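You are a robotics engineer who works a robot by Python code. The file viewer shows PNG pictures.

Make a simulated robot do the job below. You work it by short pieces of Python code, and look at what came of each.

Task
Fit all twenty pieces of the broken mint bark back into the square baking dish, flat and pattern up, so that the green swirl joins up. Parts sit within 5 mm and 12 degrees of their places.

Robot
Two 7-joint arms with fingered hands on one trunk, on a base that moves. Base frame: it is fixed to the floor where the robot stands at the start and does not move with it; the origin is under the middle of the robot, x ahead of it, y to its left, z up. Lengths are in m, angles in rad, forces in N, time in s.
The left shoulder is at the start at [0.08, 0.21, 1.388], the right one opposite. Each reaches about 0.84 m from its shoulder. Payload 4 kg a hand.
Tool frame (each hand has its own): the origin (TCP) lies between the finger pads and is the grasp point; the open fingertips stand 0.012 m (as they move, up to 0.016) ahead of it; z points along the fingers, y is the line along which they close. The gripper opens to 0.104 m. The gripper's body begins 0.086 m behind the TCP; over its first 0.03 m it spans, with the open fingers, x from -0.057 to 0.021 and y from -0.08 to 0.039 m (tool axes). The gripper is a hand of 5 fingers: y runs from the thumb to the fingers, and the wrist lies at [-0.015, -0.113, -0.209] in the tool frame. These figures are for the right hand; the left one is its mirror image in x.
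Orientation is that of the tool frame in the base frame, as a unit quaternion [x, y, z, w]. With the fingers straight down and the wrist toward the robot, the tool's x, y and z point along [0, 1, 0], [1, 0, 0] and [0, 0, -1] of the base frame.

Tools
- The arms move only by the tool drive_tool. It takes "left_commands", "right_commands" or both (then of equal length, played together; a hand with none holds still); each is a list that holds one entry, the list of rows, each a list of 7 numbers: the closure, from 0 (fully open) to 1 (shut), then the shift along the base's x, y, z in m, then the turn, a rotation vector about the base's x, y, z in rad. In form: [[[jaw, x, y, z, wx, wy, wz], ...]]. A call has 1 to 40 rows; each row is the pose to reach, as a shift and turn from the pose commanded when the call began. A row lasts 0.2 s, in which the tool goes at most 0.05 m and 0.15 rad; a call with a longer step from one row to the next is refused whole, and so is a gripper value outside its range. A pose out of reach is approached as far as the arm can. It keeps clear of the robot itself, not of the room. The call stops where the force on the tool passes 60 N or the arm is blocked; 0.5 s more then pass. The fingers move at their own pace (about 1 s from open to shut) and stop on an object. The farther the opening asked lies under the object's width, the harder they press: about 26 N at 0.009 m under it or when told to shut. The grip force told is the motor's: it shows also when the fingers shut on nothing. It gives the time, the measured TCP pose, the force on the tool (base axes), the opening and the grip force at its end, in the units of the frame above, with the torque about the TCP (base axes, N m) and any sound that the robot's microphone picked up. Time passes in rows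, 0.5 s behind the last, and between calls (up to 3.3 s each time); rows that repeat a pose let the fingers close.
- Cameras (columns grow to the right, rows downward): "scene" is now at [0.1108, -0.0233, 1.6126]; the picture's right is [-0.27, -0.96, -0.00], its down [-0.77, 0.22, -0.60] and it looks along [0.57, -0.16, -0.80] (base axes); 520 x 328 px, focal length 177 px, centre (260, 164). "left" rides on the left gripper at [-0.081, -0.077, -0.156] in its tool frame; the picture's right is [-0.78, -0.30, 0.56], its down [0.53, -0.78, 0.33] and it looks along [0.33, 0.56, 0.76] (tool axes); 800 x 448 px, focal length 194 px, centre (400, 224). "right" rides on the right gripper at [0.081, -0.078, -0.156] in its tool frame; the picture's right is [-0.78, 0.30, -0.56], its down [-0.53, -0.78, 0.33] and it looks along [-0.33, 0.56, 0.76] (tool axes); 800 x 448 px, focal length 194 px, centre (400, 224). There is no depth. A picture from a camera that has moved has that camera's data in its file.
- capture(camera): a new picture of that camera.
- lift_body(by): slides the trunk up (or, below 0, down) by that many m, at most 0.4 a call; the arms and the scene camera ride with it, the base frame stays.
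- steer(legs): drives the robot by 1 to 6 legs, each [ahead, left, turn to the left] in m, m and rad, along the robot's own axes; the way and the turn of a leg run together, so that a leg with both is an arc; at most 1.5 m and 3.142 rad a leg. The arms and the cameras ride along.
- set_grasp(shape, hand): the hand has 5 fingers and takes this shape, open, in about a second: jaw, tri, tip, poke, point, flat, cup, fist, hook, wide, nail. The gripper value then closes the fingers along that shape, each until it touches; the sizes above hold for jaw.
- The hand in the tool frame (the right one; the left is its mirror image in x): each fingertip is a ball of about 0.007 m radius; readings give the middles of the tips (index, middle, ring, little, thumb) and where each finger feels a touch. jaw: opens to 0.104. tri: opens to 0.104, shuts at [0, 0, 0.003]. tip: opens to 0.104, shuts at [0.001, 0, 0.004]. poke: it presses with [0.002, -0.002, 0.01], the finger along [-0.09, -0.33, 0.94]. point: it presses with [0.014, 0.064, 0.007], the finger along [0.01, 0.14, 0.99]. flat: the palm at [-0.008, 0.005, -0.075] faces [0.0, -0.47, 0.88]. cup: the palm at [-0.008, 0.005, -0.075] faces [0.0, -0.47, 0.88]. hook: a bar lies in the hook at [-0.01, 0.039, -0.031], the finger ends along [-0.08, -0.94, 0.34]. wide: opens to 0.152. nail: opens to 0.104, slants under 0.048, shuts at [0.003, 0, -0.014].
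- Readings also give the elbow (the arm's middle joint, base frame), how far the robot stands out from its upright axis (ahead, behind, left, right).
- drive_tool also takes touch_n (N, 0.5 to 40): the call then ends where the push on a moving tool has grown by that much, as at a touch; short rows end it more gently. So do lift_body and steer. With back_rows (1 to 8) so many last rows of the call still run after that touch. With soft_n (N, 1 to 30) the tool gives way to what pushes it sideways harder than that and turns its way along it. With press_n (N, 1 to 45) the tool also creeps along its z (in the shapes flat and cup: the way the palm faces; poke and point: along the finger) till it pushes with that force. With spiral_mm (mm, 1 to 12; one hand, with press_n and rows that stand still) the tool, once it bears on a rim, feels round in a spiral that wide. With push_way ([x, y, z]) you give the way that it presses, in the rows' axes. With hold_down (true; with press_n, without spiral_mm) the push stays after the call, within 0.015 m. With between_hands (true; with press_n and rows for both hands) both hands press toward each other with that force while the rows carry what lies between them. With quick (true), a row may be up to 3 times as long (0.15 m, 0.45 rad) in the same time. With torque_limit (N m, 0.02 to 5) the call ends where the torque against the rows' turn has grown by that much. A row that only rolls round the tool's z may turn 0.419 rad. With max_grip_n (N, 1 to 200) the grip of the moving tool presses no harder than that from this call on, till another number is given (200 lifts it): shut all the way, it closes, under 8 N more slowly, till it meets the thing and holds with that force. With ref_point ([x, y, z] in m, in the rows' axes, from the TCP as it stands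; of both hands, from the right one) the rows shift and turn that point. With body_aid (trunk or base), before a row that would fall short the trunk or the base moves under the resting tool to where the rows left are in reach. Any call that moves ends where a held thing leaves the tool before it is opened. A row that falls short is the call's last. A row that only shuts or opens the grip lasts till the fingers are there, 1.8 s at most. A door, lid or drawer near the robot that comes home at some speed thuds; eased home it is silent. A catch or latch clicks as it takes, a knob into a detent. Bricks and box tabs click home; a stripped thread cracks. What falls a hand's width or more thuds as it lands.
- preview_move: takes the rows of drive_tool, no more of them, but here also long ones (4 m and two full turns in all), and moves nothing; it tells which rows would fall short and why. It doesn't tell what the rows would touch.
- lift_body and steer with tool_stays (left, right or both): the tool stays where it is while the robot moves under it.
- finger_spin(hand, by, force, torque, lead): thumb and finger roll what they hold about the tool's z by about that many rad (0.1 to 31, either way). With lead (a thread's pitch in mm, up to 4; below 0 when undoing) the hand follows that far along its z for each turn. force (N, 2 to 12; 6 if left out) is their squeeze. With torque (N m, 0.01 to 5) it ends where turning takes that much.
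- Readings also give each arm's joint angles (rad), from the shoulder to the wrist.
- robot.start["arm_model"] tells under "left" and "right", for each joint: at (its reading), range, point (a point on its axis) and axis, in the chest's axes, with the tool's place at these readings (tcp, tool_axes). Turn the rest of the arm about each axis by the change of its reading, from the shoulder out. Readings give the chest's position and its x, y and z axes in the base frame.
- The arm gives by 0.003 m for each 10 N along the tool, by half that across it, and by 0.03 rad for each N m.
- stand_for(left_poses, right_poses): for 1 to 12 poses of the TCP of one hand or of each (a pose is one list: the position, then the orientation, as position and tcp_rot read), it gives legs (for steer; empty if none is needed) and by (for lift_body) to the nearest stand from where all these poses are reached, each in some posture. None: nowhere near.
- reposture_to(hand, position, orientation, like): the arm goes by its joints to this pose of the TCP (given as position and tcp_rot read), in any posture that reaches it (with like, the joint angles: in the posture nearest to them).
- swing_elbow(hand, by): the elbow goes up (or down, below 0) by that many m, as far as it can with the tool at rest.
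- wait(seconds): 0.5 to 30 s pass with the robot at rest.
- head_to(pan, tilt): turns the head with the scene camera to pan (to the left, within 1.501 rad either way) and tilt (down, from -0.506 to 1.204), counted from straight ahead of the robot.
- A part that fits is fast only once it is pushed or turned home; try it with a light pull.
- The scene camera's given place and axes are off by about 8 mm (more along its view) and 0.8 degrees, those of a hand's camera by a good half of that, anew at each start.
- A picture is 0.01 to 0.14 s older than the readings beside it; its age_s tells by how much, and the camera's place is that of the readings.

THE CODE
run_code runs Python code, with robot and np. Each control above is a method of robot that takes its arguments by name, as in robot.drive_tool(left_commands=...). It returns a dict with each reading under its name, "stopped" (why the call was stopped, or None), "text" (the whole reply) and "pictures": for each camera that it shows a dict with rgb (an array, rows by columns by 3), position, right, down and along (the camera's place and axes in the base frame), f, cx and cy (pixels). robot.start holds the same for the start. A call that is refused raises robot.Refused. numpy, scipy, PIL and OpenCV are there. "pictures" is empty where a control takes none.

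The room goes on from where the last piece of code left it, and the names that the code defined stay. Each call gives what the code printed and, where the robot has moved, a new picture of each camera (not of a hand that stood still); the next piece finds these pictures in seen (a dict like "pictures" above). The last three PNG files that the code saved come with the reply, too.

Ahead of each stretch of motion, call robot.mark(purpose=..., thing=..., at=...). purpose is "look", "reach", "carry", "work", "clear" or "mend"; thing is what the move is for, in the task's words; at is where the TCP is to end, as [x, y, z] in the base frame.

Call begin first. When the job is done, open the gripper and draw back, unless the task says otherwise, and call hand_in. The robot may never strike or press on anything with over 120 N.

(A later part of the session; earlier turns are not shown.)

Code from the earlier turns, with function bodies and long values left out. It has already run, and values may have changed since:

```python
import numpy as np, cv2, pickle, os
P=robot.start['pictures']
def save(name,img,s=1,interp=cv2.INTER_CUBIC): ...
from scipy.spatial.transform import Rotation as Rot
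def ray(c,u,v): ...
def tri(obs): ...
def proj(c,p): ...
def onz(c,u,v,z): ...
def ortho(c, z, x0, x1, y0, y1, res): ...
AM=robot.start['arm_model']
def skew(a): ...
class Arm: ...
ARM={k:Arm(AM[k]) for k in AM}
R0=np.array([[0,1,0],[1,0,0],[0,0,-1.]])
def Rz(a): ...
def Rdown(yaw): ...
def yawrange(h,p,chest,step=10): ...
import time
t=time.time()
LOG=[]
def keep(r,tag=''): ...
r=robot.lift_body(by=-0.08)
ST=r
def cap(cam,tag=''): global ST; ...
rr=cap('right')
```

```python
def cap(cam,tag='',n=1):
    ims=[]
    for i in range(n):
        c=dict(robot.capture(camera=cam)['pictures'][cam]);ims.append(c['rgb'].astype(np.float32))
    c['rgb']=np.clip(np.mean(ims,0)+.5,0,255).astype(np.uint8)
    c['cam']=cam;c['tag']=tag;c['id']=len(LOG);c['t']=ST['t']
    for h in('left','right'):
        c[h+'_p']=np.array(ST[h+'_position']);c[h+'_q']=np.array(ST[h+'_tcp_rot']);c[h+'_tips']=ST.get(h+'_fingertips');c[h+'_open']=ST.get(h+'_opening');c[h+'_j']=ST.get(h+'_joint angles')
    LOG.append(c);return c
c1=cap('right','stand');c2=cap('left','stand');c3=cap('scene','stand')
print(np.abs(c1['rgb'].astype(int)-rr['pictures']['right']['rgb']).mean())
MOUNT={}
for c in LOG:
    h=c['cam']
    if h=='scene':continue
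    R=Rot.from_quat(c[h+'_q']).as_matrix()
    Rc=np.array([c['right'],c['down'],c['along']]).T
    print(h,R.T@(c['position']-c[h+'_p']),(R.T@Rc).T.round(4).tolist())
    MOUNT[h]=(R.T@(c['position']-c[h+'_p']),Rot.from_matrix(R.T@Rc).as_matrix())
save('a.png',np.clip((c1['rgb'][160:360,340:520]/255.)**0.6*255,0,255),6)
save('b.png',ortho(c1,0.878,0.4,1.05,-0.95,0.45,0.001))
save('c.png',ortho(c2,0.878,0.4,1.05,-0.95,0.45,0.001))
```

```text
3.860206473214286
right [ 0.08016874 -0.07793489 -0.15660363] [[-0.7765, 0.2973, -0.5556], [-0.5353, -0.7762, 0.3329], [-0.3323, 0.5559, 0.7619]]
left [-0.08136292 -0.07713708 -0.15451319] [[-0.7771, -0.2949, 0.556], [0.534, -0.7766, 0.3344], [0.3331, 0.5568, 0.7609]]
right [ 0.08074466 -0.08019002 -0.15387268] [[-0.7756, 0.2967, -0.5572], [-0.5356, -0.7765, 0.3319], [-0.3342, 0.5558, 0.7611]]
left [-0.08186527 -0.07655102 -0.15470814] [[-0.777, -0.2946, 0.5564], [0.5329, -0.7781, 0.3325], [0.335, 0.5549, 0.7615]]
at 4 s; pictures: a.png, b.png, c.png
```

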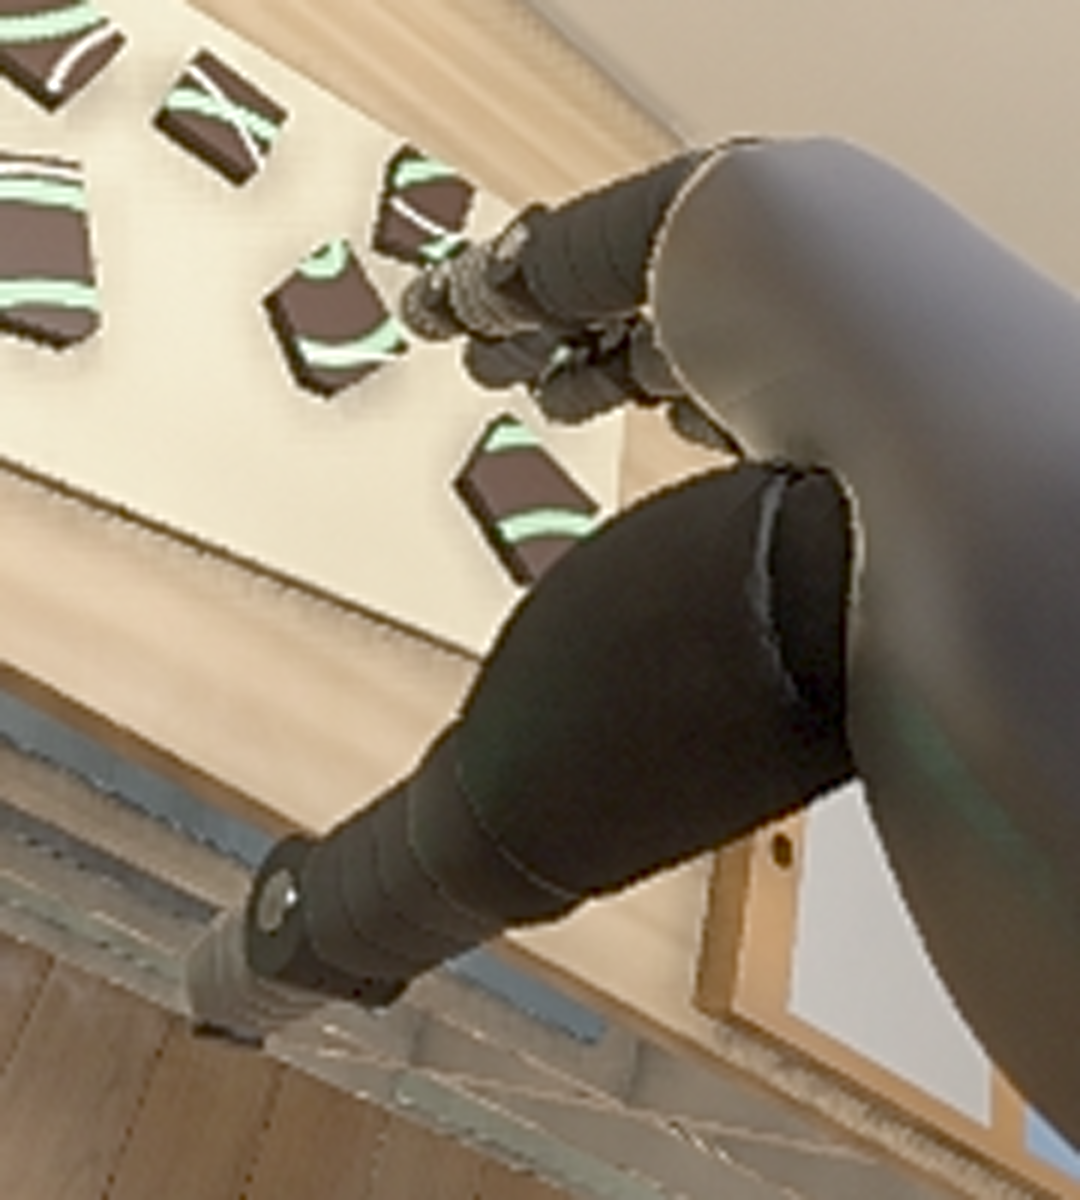

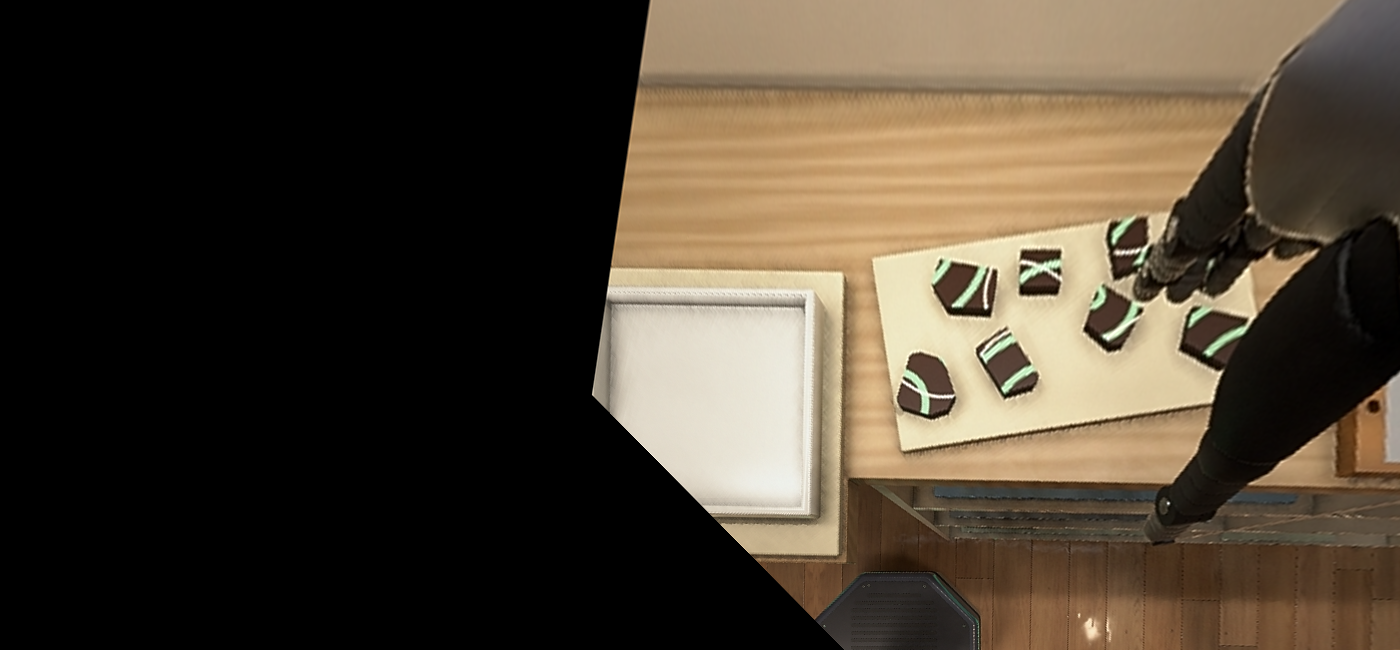

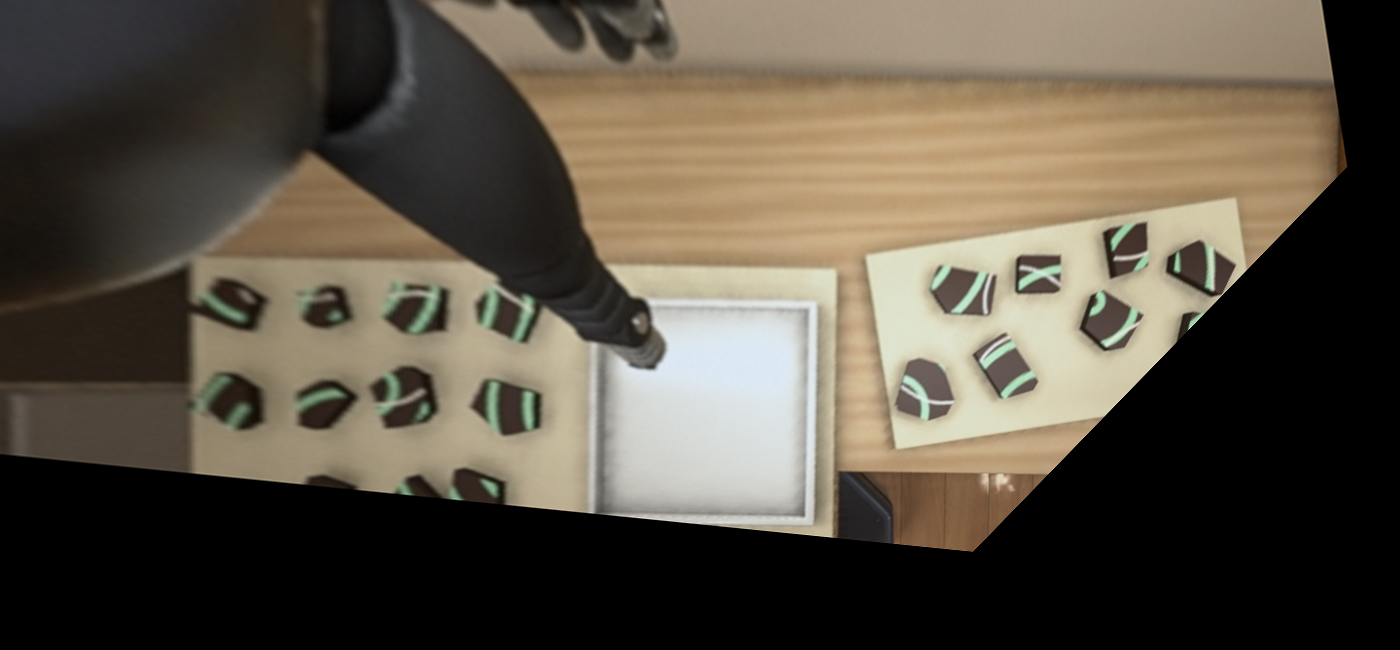

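```python
CMD={'right':dict(p=np.array([0.5587,-0.6212,1.0448]),yaw=0.003,jaw=0.0),'left':dict(p=np.array([0.739,-0.329,1.1197]),yaw=0.003,jaw=0.0)}
HIST={'left':[],'right':[]}
def yaw_of(q,near=0):
    R=Rot.from_quat(q).as_matrix();a=np.arctan2(R[1,1],R[0,1]);return a+2*np.pi*np.round((near-a)/(2*np.pi))
def dense(h,wps,rc=0.03):
    # wps: list of [x,y,z,yaw,jaw]; rounded corners
    c=CMD[h];W=np.array([np.r_[c['p'],c['yaw'],c['jaw']]]+[np.array(w,float) for w in wps])
    out=[W[0]]
    for i in range(1,len(W)):
        if i<len(W)-1:
            la=np.linalg.norm(W[i,:3]-W[i-1,:3]);lb=np.linalg.norm(W[i+1,:3]-W[i,:3])
            a=W[i]+(W[i-1]-W[i])*min(0.45,rc/max(la,1e-6));b=W[i]+(W[i+1]-W[i])*min(0.45,rc/max(lb,1e-6))
            out+=list(np.linspace(out[-1],a,40)[1:])
            for t in np.linspace(0,1,25)[1:]: out.append((1-t)**2*a+2*t*(1-t)*W[i]+t*t*b)
        else: out+=list(np.linspace(out[-1],W[i],40)[1:])
    return np.array(out)
def cost(D,v,w,slow):
    d=np.diff(D,axis=0);z=(D[1:,2]+D[:-1,2])/2
    vv=np.full(len(d),v)
    if slow is not None: vv=np.clip(slow[1]+(z-slow[0])*0.7,slow[1],v)
    c=np.maximum.reduce([np.linalg.norm(d[:,:3],axis=1)/vv,np.abs(d[:,3])/w,np.abs(d[:,4])/0.2])+1e-9
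    return np.r_[0,np.cumsum(c)]
def ease(n,r):
    t=(np.arange(n*20)+.5)/20;v=np.minimum(1,np.minimum(t/r,(n-t)/r));s=np.cumsum(v)[19::20];return s/s[-1],v.sum()/20/v.max()
def plan(paths,v=0.042,w=0.14,rc=0.03,slow=None,ramp=1.5):
    Ds={h:dense(h,p,rc) for h,p in paths.items()};Cs={h:cost(D,v,w,slow) for h,D in Ds.items()}
    T=max(C[-1] for C in Cs.values());n=max(1,int(np.ceil(T)))
    while ease(n,ramp)[1]<T: n+=1
    s=ease(n,ramp)[0]
    return {h:np.stack([np.interp(s*Cs[h][-1],Cs[h],Ds[h][:,k]) for k in range(5)],1) for h in Ds}
def torows(h,A):
    c=CMD[h];return [[float(np.clip(a[4],0,1)),*map(float,a[:3]-c['p']),0.,0.,float(a[3]-c['yaw'])] for a in A]
def brief(r,hs):
    for h in hs:
        p=np.array(r[h+'_position']);R=Rot.from_quat(r[h+'_tcp_rot']).as_matrix()
        print(h[0].upper(),'t',r['t'],'p',p,'err mm',((p-CMD[h]['p'])*1e3).round(1),'yaw %.1f (cmd %.1f)'%(np.degrees(yaw_of(r[h+'_tcp_rot'],CMD[h]['yaw'])),np.degrees(CMD[h]['yaw'])),'tilt',np.degrees(R[:2,2]).round(1),'F',r[h+'_contact_force'],'open',r[h+'_opening'],'grip',r[h+'_grasp_force'],'elb z',r[h+'_elbow'][2],'stop:',r['stopped'])
    ex=[l for l in r['text'].split('\n') if not l.startswith(('t:','left_position','left_tcp','left_contact_force:','left_moment','left_opening','left_grasp','left_shape','left_fingertips','left_joint','left_elbow','right_position','right_tcp','right_contact_force:','right_moment','right_opening','right_grasp','right_shape','right_fingertips','right_joint','right_elbow','trunk travel','robot x','stands out','chest','head pan'))]
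    if ex:print('   ',ex)
def run(A,quiet=False,**kw):
    global ST
    n=len(next(iter(A.values())))
    k=int(np.ceil(n/40));idx=np.array_split(np.arange(n),k)
    for ii in idx:
        r=robot.drive_tool(**{h+'_commands':[torows(h,a[ii])] for h,a in A.items()},**kw)
        ST=r
        for h,a in A.items():
            e=a[ii][-1]
            if r['stopped']: CMD[h]=dict(p=np.array(r[h+'_position']),yaw=yaw_of(r[h+'_tcp_rot'],e[3]),jaw=e[4])
            else: CMD[h]=dict(p=e[:3].copy(),yaw=e[3],jaw=e[4])
            HIST[h].append(dict(t=r['t'],cmd=dict(CMD[h]),p=np.array(r[h+'_position']),q=np.array(r[h+'_tcp_rot']),j=r[h+'_joint angles'],stopped=r['stopped'],tips=r[h+'_fingertips'],open=r[h+'_opening']))
        if r['stopped']:break
    if not quiet: brief(r,A.keys())
    return r
def preview(A):
    n=len(next(iter(A.values())));ii=np.unique(np.linspace(0,n-1,min(n,40)).round().astype(int))
    return robot.preview_move(**{h+'_commands':[torows(h,a[ii])] for h,a in A.items()})
A=plan({'right':[[0.77,-0.62,0.95,-0.1,0]],'left':[[0.72,-0.15,1.05,0,0],[0.73,0.06,0.96,0.0,0]]},rc=0.1)
print(len(A['left']));pv=preview(A);print(pv)
```

```text
12
{'stopped': None, 'text': 'every row is in reach\nleft fingertips at the last pose, as now bent (base frame): [[0.786, 0.055, 0.957], [0.787, 0.072, 0.956], [0.788, 0.089, 0.96], [0.785, 0.104, 0.979], [0.669, 0.061, 0.958]]\nright fingertips at the last pose, as now bent (base frame): [[0.825, -0.619, 0.947], [0.825, -0.636, 0.946], [0.823, -0.653, 0.95], [0.82, -0.667, 0.969], [0.708, -0.613, 0.948]]', 'every row is in reach': '', 'left fingertips at the last pose, as now bent (base frame)': [[0.786, 0.055, 0.957], [0.787, 0.072, 0.956], [0.788, 0.089, 0.96], [0.785, 0.104, 0.979], [0.669, 0.061, 0.958]], 'right fingertips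 at the last pose, as now bent (base frame)': [[0.825, -0.619, 0.947], [0.825, -0.636, 0.946], [0.823, -0.653, 0.95], [0.82, -0.667, 0.969], [0.708, -0.613, 0.948]], 'pictures': {}}
at 4 s; pictures: scene
```

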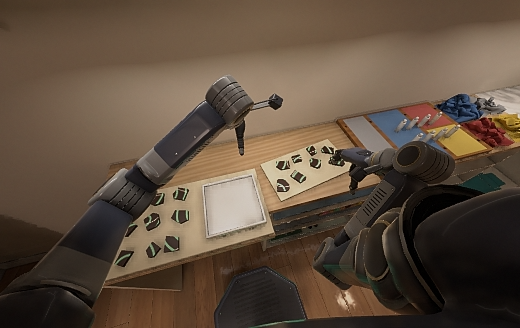

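```python
robot.mark(purpose='look',thing='the pieces of mint bark on both boards',at=[0.77,-0.62,0.95])
r=run(A)
print(r['text'])
cr=cap('right','s1',4);cl=cap('left','s1',4);cs=cap('scene','s1')
save('a.png',ortho(cr,0.878,0.55,0.88,-0.85,-0.3,0.0004))
save('b.png',ortho(cl,0.878,0.48,0.82,-0.3,0.28,0.0004))
```

```text
R t 7.7 p [ 0.7674 -0.6169  0.9518] err mm [-2.6  3.1  1.8] yaw -5.4 (cmd -5.7) tilt [-0.2  0.3] F [-0.2, 0.5, 0.1] open 0.104 grip 0.1 elb z 1.0291 stop: None
L t 7.7 p [0.7276 0.0596 0.9592] err mm [-2.4 -0.4 -0.8] yaw 0.2 (cmd 0.0) tilt [-0.2 -0. ] F [-0.4, -0.3, 0.5] open 0.1033 grip 0.1 elb z 1.061 stop: None
    ["left joints allow a turn about the tool's z of: [3.142, -1.571]", "right joints allow a turn about the tool's z of: [2.793, -2.094]"]
t: 7.7
left_position: [0.7276, 0.0596, 0.9592]
left_tcp_rot: [0.706, 0.708, -0.001, -0.001]
left_contact_force: [-0.4, -0.3, 0.5]
left_moment: [0.02, 0.0, -0.04]
left_opening: 0.1033
left_grasp_force: 0.1
left_shape: jaw
left_fingertips: [[-0.0057, 0.0577, 0.0033], [0.011, 0.059, 0.0044], [0.0276, 0.0601, 0.0004], [0.0432, 0.0571, -0.0186], [-0.0009, -0.059, 0.0018]]
left_joint angles: [1.264, 0.618, -1.241, 1.73, 0.532, -1.25, 0.129]
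left_elbow: [0.3368, 0.1205, 1.061]
right_position: [0.7674, -0.6169, 0.9518]
right_tcp_rot: [0.74, 0.673, 0.0, -0.003]
right_contact_force: [-0.2, 0.5, 0.1]
right_moment: [0.01, 0.02, 0.03]
right_opening: 0.104
right_grasp_force: 0.1
right_shape: jaw
right_fingertips: [[0.0064, 0.0577, 0.0026], [-0.0108, 0.0588, 0.0034], [-0.0285, 0.0588, 0.0007], [-0.0436, 0.0573, -0.0192], [0.0003, -0.0596, 0.0017]]
right_joint angles: [0.368, 0.447, 0.082, 1.515, 0.182, -1.354, -0.337]
right_elbow: [0.4083, -0.5037, 1.0291]
left joints allow a turn about the tool's z of: [3.142, -1.571]
right joints allow a turn about the tool's z of: [2.793, -2.094]
trunk travel left (down, up): [-0.683, 0.157]
robot x, y, heading: [0.2245, -0.2573, 0.004]
stands out: [0.618, 0.27, 0.442, 0.428]
chest position: [0.2267, -0.2557, 1.3082]
chest axes: [[1.0, 0.0033, -0.0022], [-0.0033, 1.0, -0.0002], [0.0022, 0.0002, 1.0]]
head pan, tilt: [-0.276, 0.929]
at 8 s; pictures: scene, right, left, a.png, b.png
```

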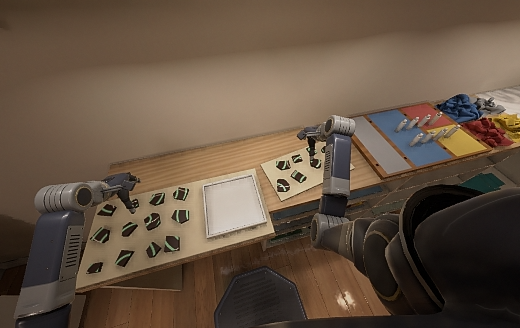

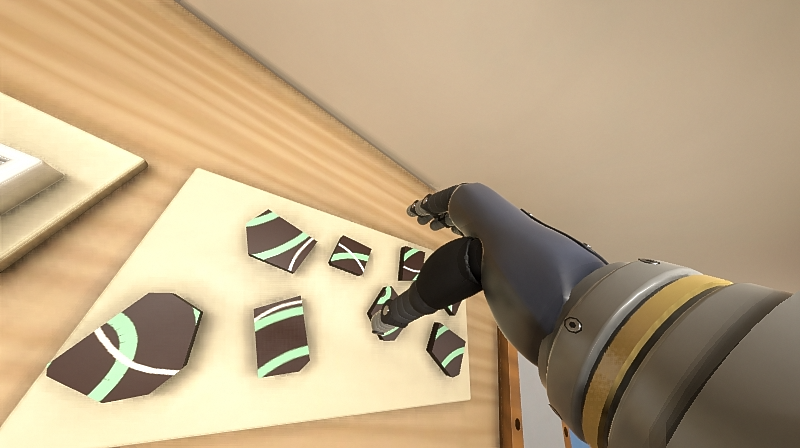

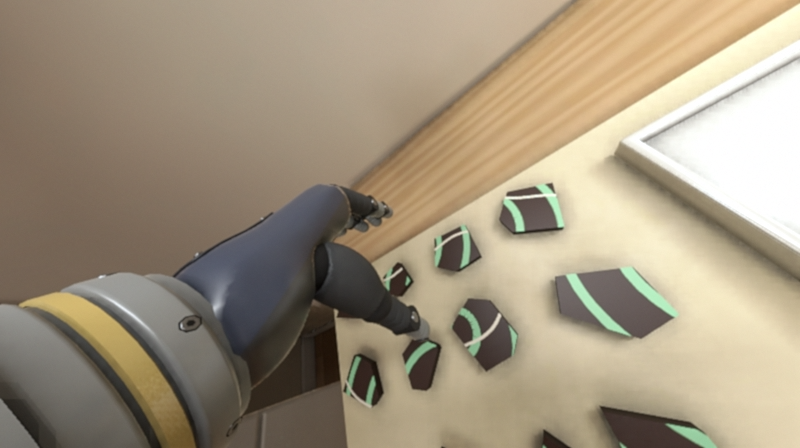

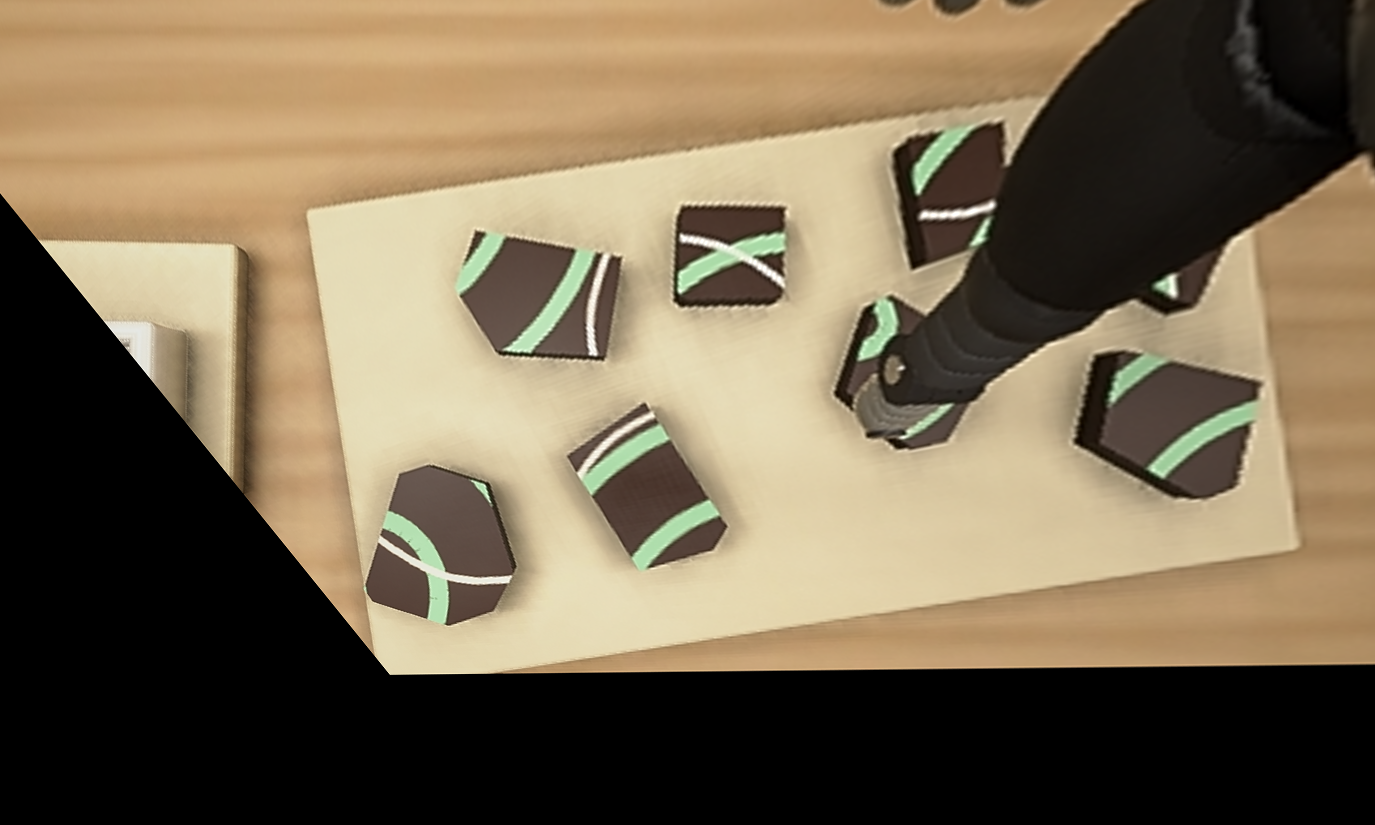

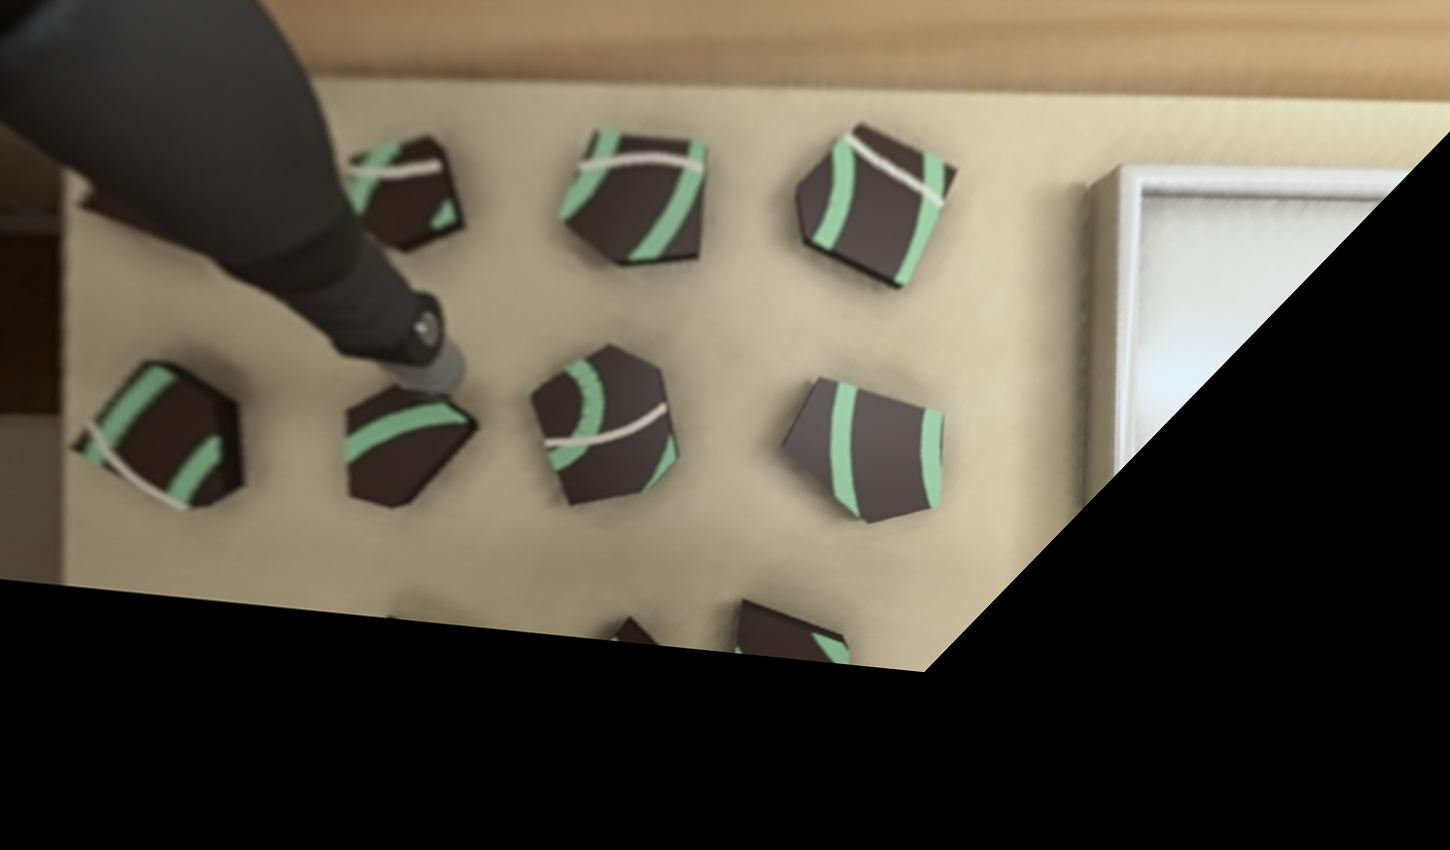

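```python
A=plan({'right':[[0.79,-0.80,0.95,-0.3,0]],'left':[[0.66,0.25,0.96,0.0,0]]})
print(preview(A)['text'][:100])
robot.mark(purpose='look',thing='the outer pieces of mint bark on both boards',at=[0.79,-0.80,0.95])
r=run(A)
cr=cap('right','s2',4);cl=cap('left','s2',4);cs=cap('scene','s2')
save('a.png',ortho(cr,0.878,0.55,0.88,-0.85,-0.3,0.0004))
save('b.png',ortho(cl,0.878,0.48,0.82,-0.3,0.28,0.0004))
```

```text
every row is in reach
left fingertips at the last pose, as now bent (base frame): [[0.716, 0.245, 0.
R t 9.7 p [ 0.7874 -0.7991  0.9487] err mm [-2.6  0.9 -1.3] yaw -17.1 (cmd -17.2) tilt [-0.2  0. ] F [0.1, 0.7, 0.5] open 0.104 grip 0.0 elb z 1.0803 stop: None
L t 9.7 p [0.6576 0.2516 0.9615] err mm [-2.4  1.6  1.5] yaw 0.2 (cmd 0.0) tilt [0. 0.] F [0.0, -0.3, 0.5] open 0.1033 grip 0.0 elb z 1.0837 stop: None
    ["left joints allow a turn about the tool's z of: [2.443, -2.094]", "right joints allow a turn about the tool's z of: [1.745, -0.873]"]
at 10 s; pictures: scene, right, left, a.png, b.png
```

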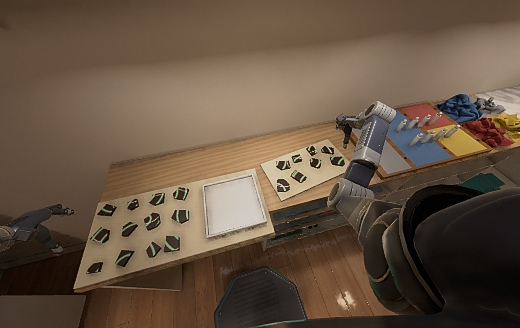

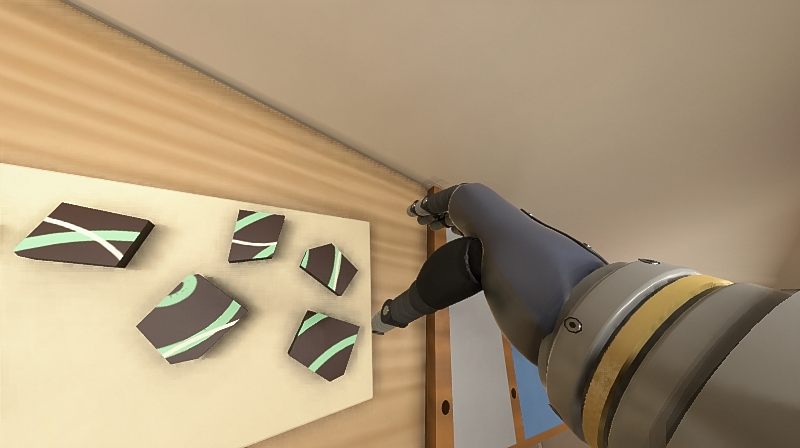

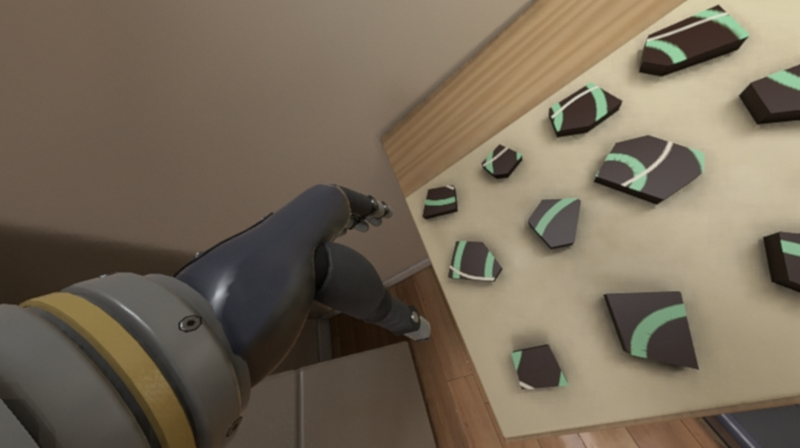

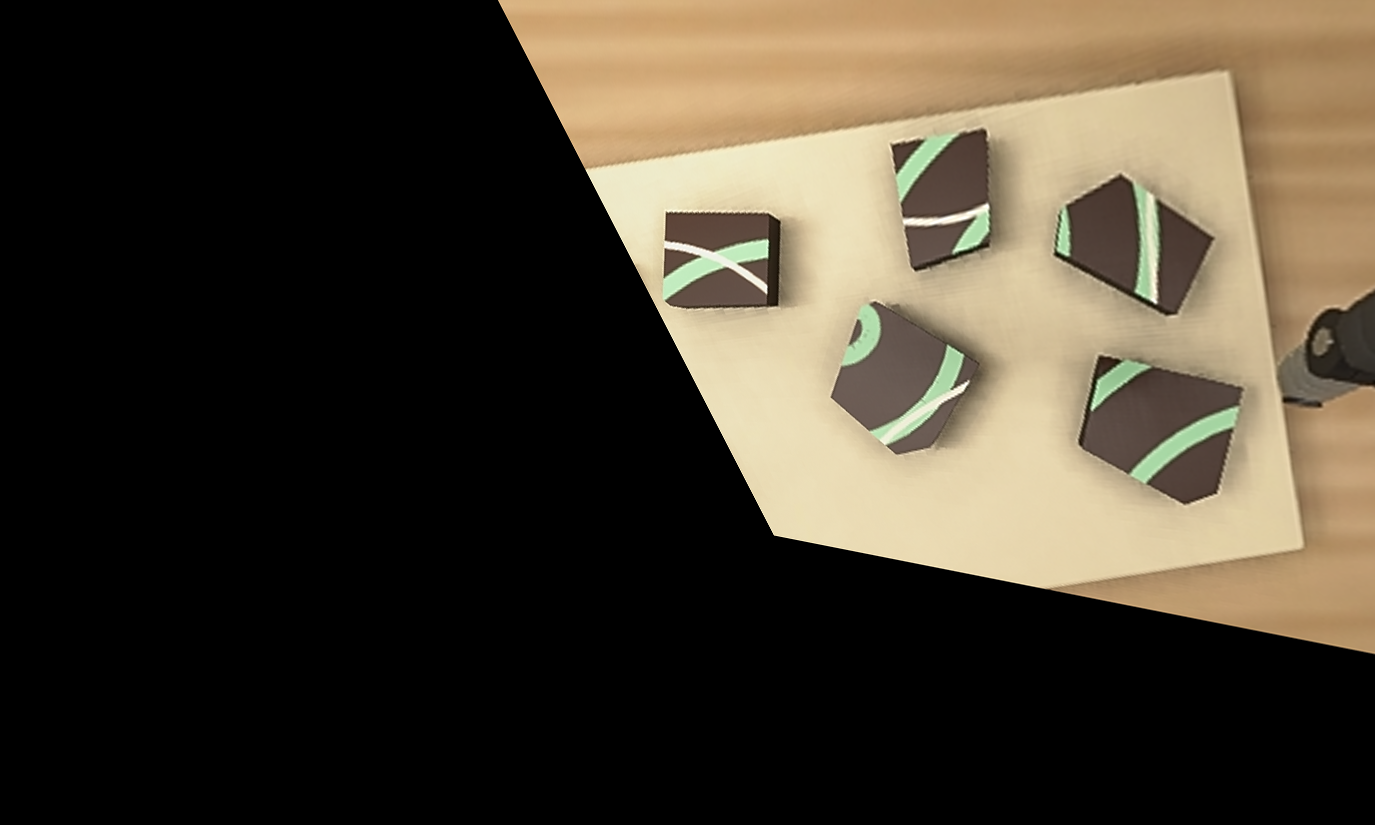

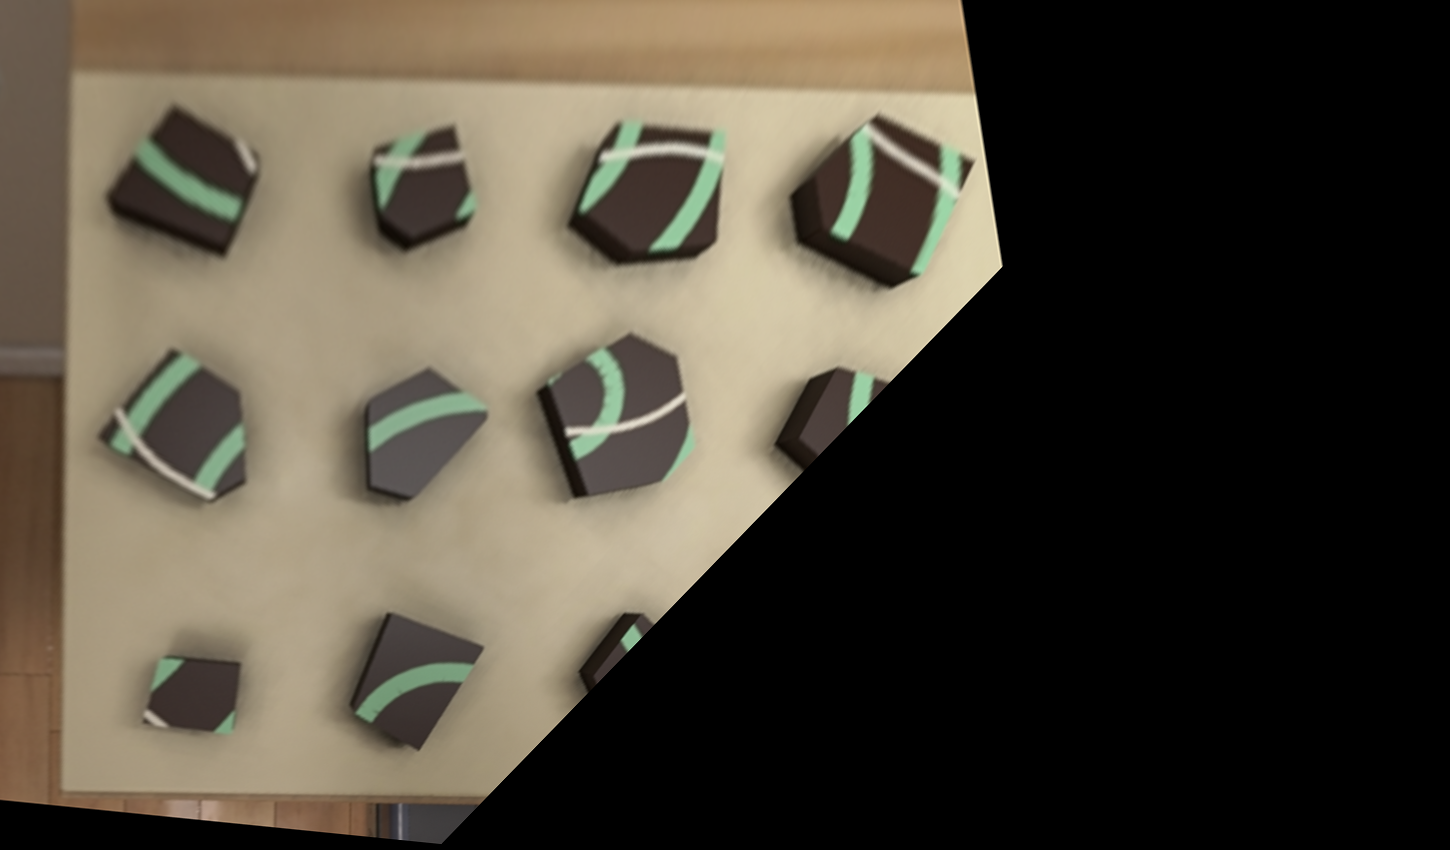

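```python
for i,c in enumerate(LOG): c['id']=i
for h in('right','left'):
    m=np.array([0.081 if h=='right' else -0.081,-0.0775,-0.156])
    for c in LOG:
        if c['cam']!=h:continue
        Rc=np.array([c['right'],c['down'],c['along']]).T
        Rt=Rc@MOUNT[h][1].T
        print(h,c['id'],c['tag'],'camTCP',(c['position']-Rt@m).round(4),'read',c[h+'_p'],'rot',np.degrees(Rot.from_matrix(Rt@R0.T).as_rotvec()).round(2),np.degrees(Rot.from_matrix(Rot.from_quat(c[h+'_q']).as_matrix()@R0.T).as_rotvec()).round(2))
for k in range(3):
    c=robot.capture(camera='right')['pictures']['right'];print(c['position'],c['along'],c['age_s'])
```

```text
right 1 start camTCP [ 0.332  -0.3661  1.124 ] read [ 0.3324 -0.3656  1.1236] rot [ 0.03  0.09 -0.04] [-0.08  0.08 -0.08]
right 3 stand camTCP [ 0.5567 -0.6204  1.0438] read [ 0.5594 -0.6201  1.0459] rot [0.08 0.08 0.16] [0.08 0.08 0.16]
right 6 s1 camTCP [ 0.7682 -0.6176  0.9504] read [ 0.7674 -0.6169  0.9518] rot [ 0.13  0.24 -5.51] [ 0.24  0.24 -5.43]
right 9 s2 camTCP [ 0.7867 -0.7985  0.9479] read [ 0.7874 -0.7991  0.9487] rot [-1.000e-02  1.300e-01 -1.722e+01] [  0.     0.16 -17.09]
left 2 start camTCP [ 0.5152 -0.0755  1.1986] read [ 0.5144 -0.0748  1.2   ] rot [ 0.1   0.06 -0.1 ] [0.16 0.16 0.  ]
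left 4 stand camTCP [ 0.7398 -0.3291  1.1188] read [ 0.7388 -0.3282  1.1201] rot [0.08 0.08 0.16] [0.08 0.08 0.16]
left 7 s1 camTCP [0.7266 0.0589 0.9592] read [0.7276 0.0596 0.9592] rot [0.09 0.08 0.15] [0.   0.16 0.16]
left 10 s2 camTCP [0.658  0.2524 0.9602] read [0.6576 0.2516 0.9615] rot [0.1  0.05 0.17] [0.   0.   0.24]
[ 0.737  -0.6982  1.104 ] [ 0.4303 -0.4836 -0.7622] 0.11
[ 0.737  -0.6982  1.104 ] [ 0.4303 -0.4836 -0.7622] 0.11
[ 0.737  -0.6982  1.104 ] [ 0.4303 -0.4836 -0.7622] 0.11
at 10 s; pictures: none, as the robot has not moved
```

```python
def tile(c,x,y,z,half=0.04,res=0.0002,g=0.7,label=None):
    im=ortho(c,z,x-half,x+half,y-half,y+half,res)
    im=((im/255.)**g*255).astype(np.uint8).copy()
    if label: cv2.putText(im,label,(4,16),0,0.55,(255,0,0),1)
    return im
def montage(ts,nc):
    ts=list(ts)
    while len(ts)%nc: ts.append(np.zeros_like(ts[0]))
    return np.vstack([np.hstack(ts[i:i+nc]) for i in range(0,len(ts),nc)])
T1=[('L1',10,0.748,0.205),('L2',10,0.746,0.111),('L3',7,0.742,0.025),('L4',7,0.738,-0.07),('L5',10,0.65,0.21),('L6',10,0.647,0.11),('L7',7,0.65,0.037),('L8',7,0.64,-0.066),('L9',10,0.543,0.203),('L10',10,0.548,0.113),('L11',1,0.558,0.023),('L12',1,0.56,-0.037)]
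save('a.png',montage([tile(LOG[i],x,y,0.878,label=n) for n,i,x,y in T1],4))
save('b.png',montage([tile(LOG[i],x,y,0.878) for i,x,y in [(2,0.558,0.027),(2,0.56,-0.033),(7,0.748,0.12),(1,0.748,0.11),(4,0.748,0.21),(10,0.742,0.025),(10,0.738,-0.07),(10,0.65,0.037)]],4))
```

```text
at 10 s; pictures: a.png, b.png
```

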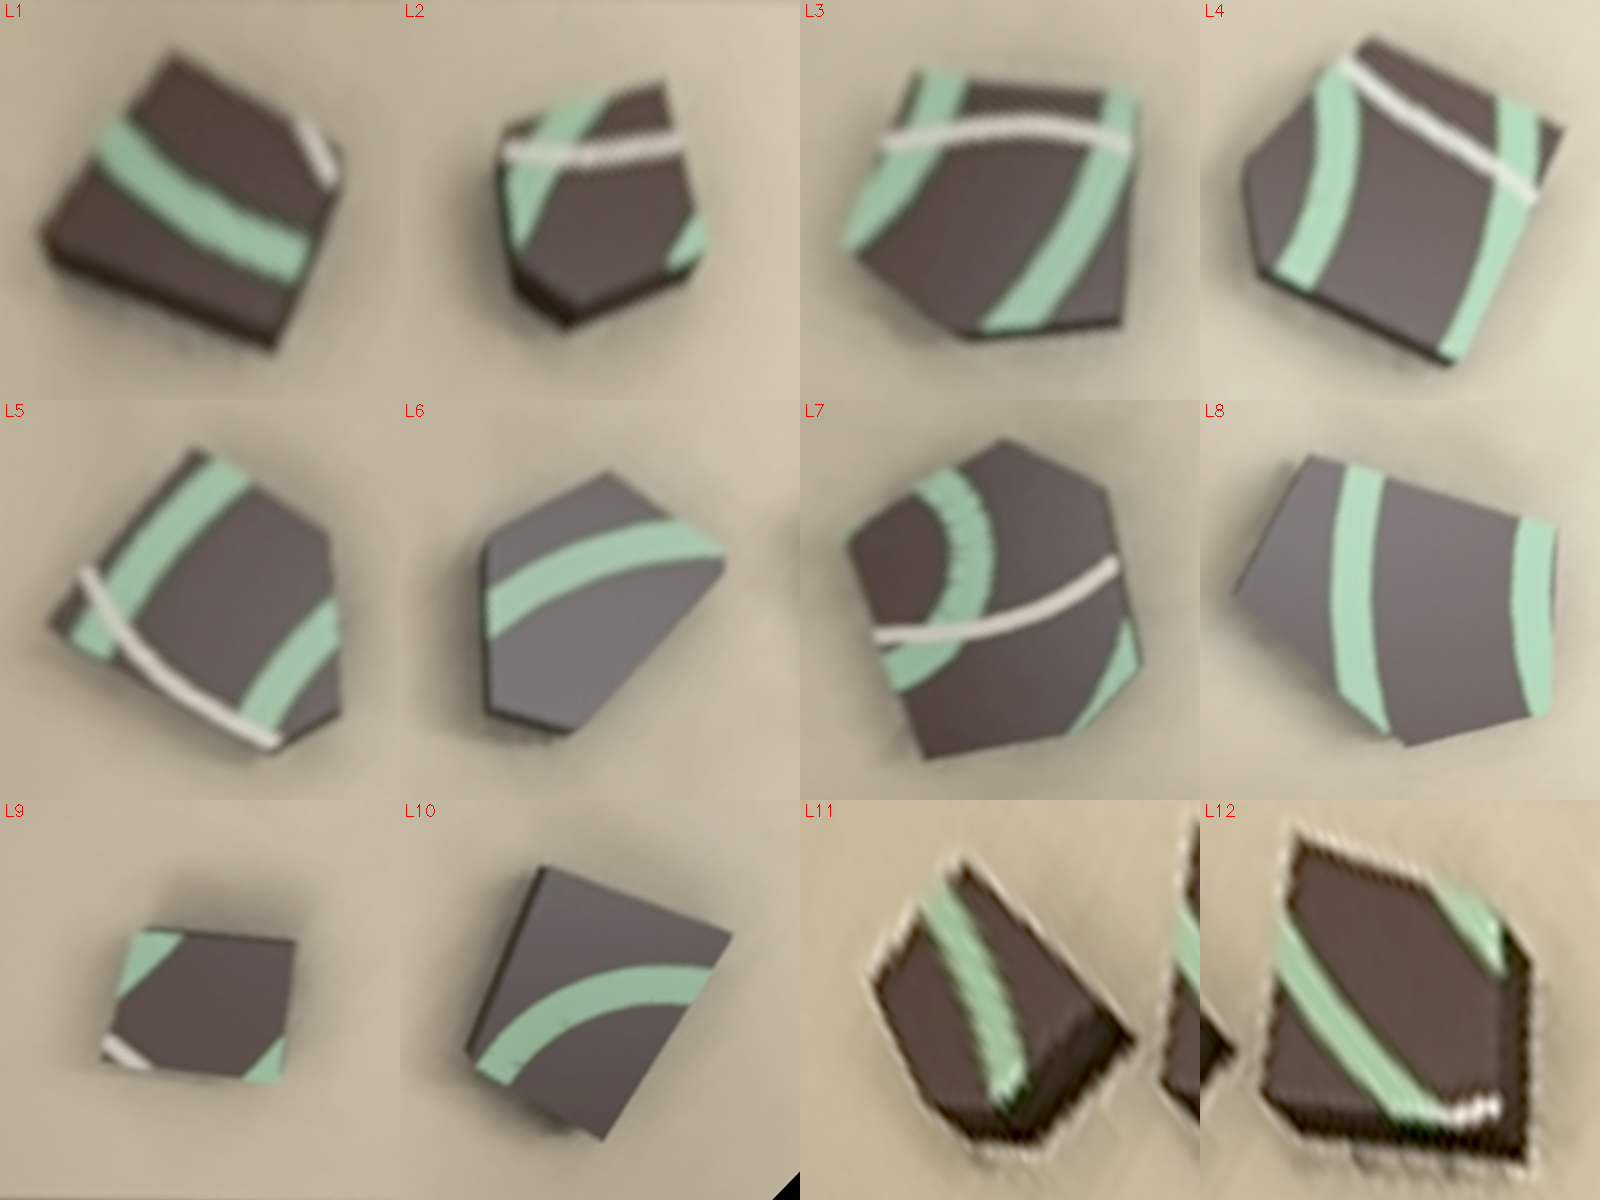

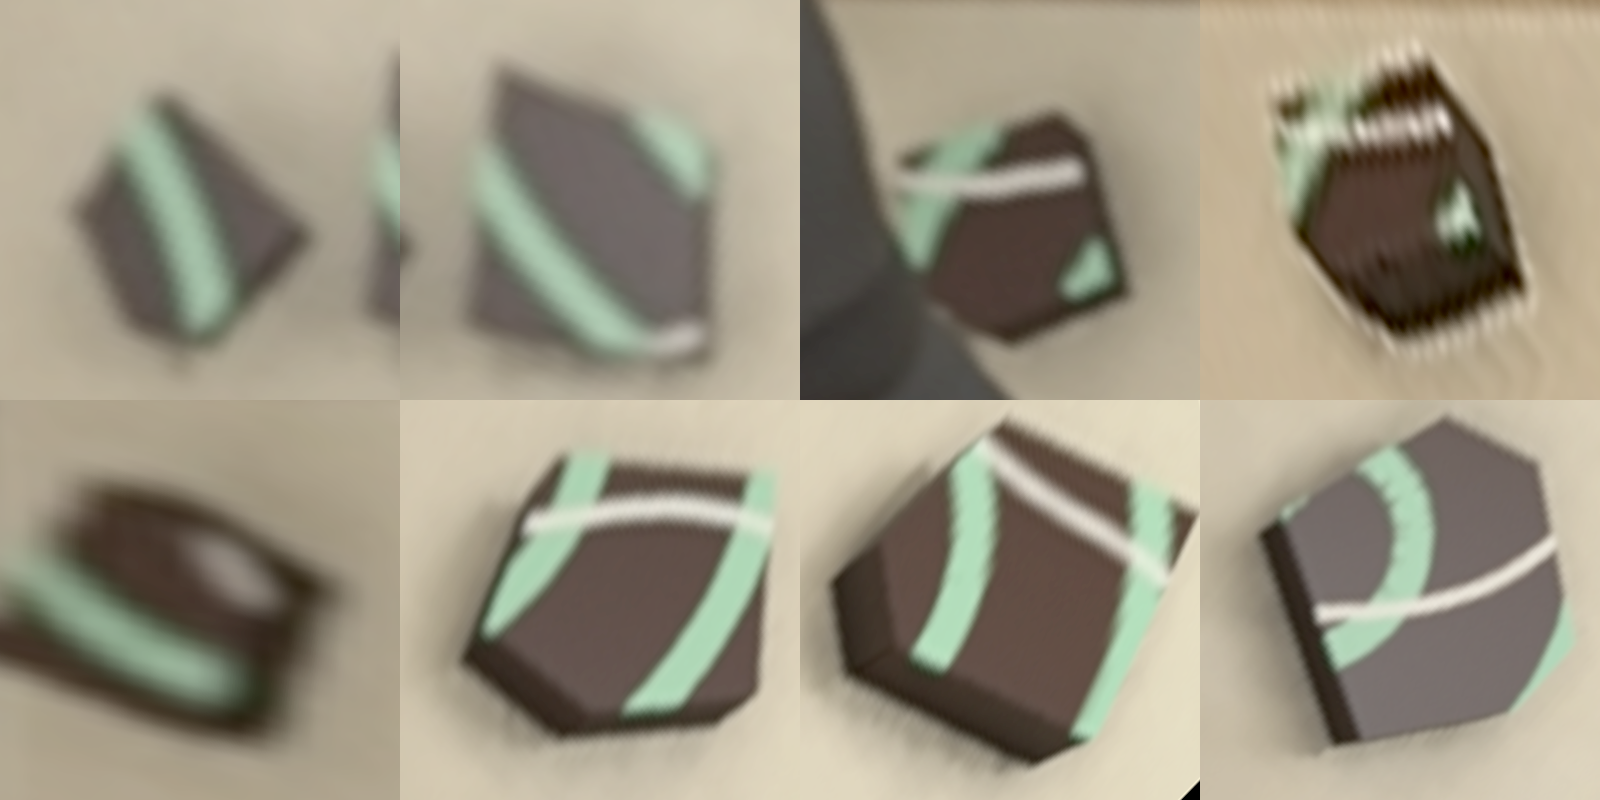

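```python
from scipy.optimize import least_squares
from scipy import ndimage as ndi, sparse
def lift(c,x,y,z0,z1):
    p=np.array([x,y,z0]);d=p-c['position'];return (c['position']+d*(z1-c['position'][2])/d[2])[:2]
clk={'L1':[(172,48),(320,125),(345,158),(278,328),(40,232)],
'L2':[(665,78),(709,248),(580,304),(517,255),(500,128)],
'L3':[(915,68),(1138,90),(1122,318),(968,329),(842,243)],
'L4':[(1370,33),(1566,125),(1457,360),(1262,268),(1246,165)],
'L5':[(193,447),(330,530),(342,712),(272,750),(47,622)],
'L6':[(610,468),(723,545),(725,568),(578,732),(490,707),(488,538)],
'L7':[(1003,437),(1107,487),(1143,665),(1073,735),(925,761),(843,535)],
'L8':[(1310,453),(1558,526),(1549,712),(1407,748),(1235,595)],
'L9':[(138,927),(296,940),(281,1084),(98,1062)],
'L10':[(547,866),(734,934),(605,1141),(473,1065)],
'L11':[(950,858),(1100,1000),(1015,1110),(935,1095),(870,980)],
'L12':[(1297,835),(1480,895),(1503,918),(1497,1125),(1262,1090)]}
POLY={}
for k,(n,i,x,y) in enumerate(T1):
    ou,ov=(k%4)*400,(k//4)*400
    POLY[n]=np.array([lift(LOG[i],x+0.04-(v-ov)*0.0002,y+0.04-(u-ou)*0.0002,0.878,0.886) for u,v in clk[n]])
clr={'R1':(6,[(428,464),(490,481),(516,568),(495,610),(448,626),(372,600),(366,587),(399,475)]),
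'R2':(6,[(647,403),(727,527),(714,549),(643,571),(568,456)]),
'R3':(6,[(474,231),(622,256),(603,356),(500,352),(457,287)]),
'R4':(9,[(666,212),(769,213),(767,305),(674,306),(663,299)]),
'R5':(9,[(891,145),(986,128),(990,240),(914,266)]),
'R6':(9,[(870,299),(978,362),(931,447),(895,455),(831,397),(861,306)]),
'R7':(9,[(1122,174),(1214,238),(1175,315),(1057,250),(1060,210)]),
'R8':(9,[(1099,355),(1243,388),(1218,492),(1186,504),(1084,446)])}
for n,(i,vs) in clr.items():
    POLY[n]=np.array([lift(LOG[i],0.88-v*0.0004,-0.3-u*0.0004,0.878,0.885) for u,v in vs])
def area(V): return 0.5*np.sum(V[:,0]*np.roll(V[:,1],-1)-V[:,1]*np.roll(V[:,0],-1))
def cen(V):
    W=np.roll(V,-1,0);cr=V[:,0]*W[:,1]-V[:,1]*W[:,0];return ((V+W)*cr[:,None]).sum(0)/(3*cr.sum())
for n in POLY:
    if area(POLY[n])<0:POLY[n]=POLY[n][::-1].copy()
print('sum area',sum(area(V) for V in POLY.values()),np.sqrt(sum(area(V) for V in POLY.values())))
# hand masks
def overlay(c,polys,z,s=2,box=None):
    im=cv2.resize(c['rgb'],None,fx=s,fy=s,interpolation=cv2.INTER_CUBIC)
    for V in polys:
        p=np.c_[V[:,:2],np.full(len(V),z)] if V.shape[1]==2 else V
        if ((p-c['position'])@c['along']).min()<0.02:continue
        uv=proj(c,p)*s-0.5
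        if np.abs(uv).max()>1e4:continue
        cv2.polylines(im,[np.round(uv*16).astype(np.int32)],True,(255,0,0),1,cv2.LINE_AA,4)
    return im
save('a.png',overlay(LOG[1],POLY.values(),0.886));save('b.png',overlay(LOG[4],POLY.values(),0.886));save('c.png',overlay(LOG[3],POLY.values(),0.886))
```

```text
sum area 0.0380622529445868 0.19509549698695458
at 10 s; pictures: a.png, b.png, c.png
```

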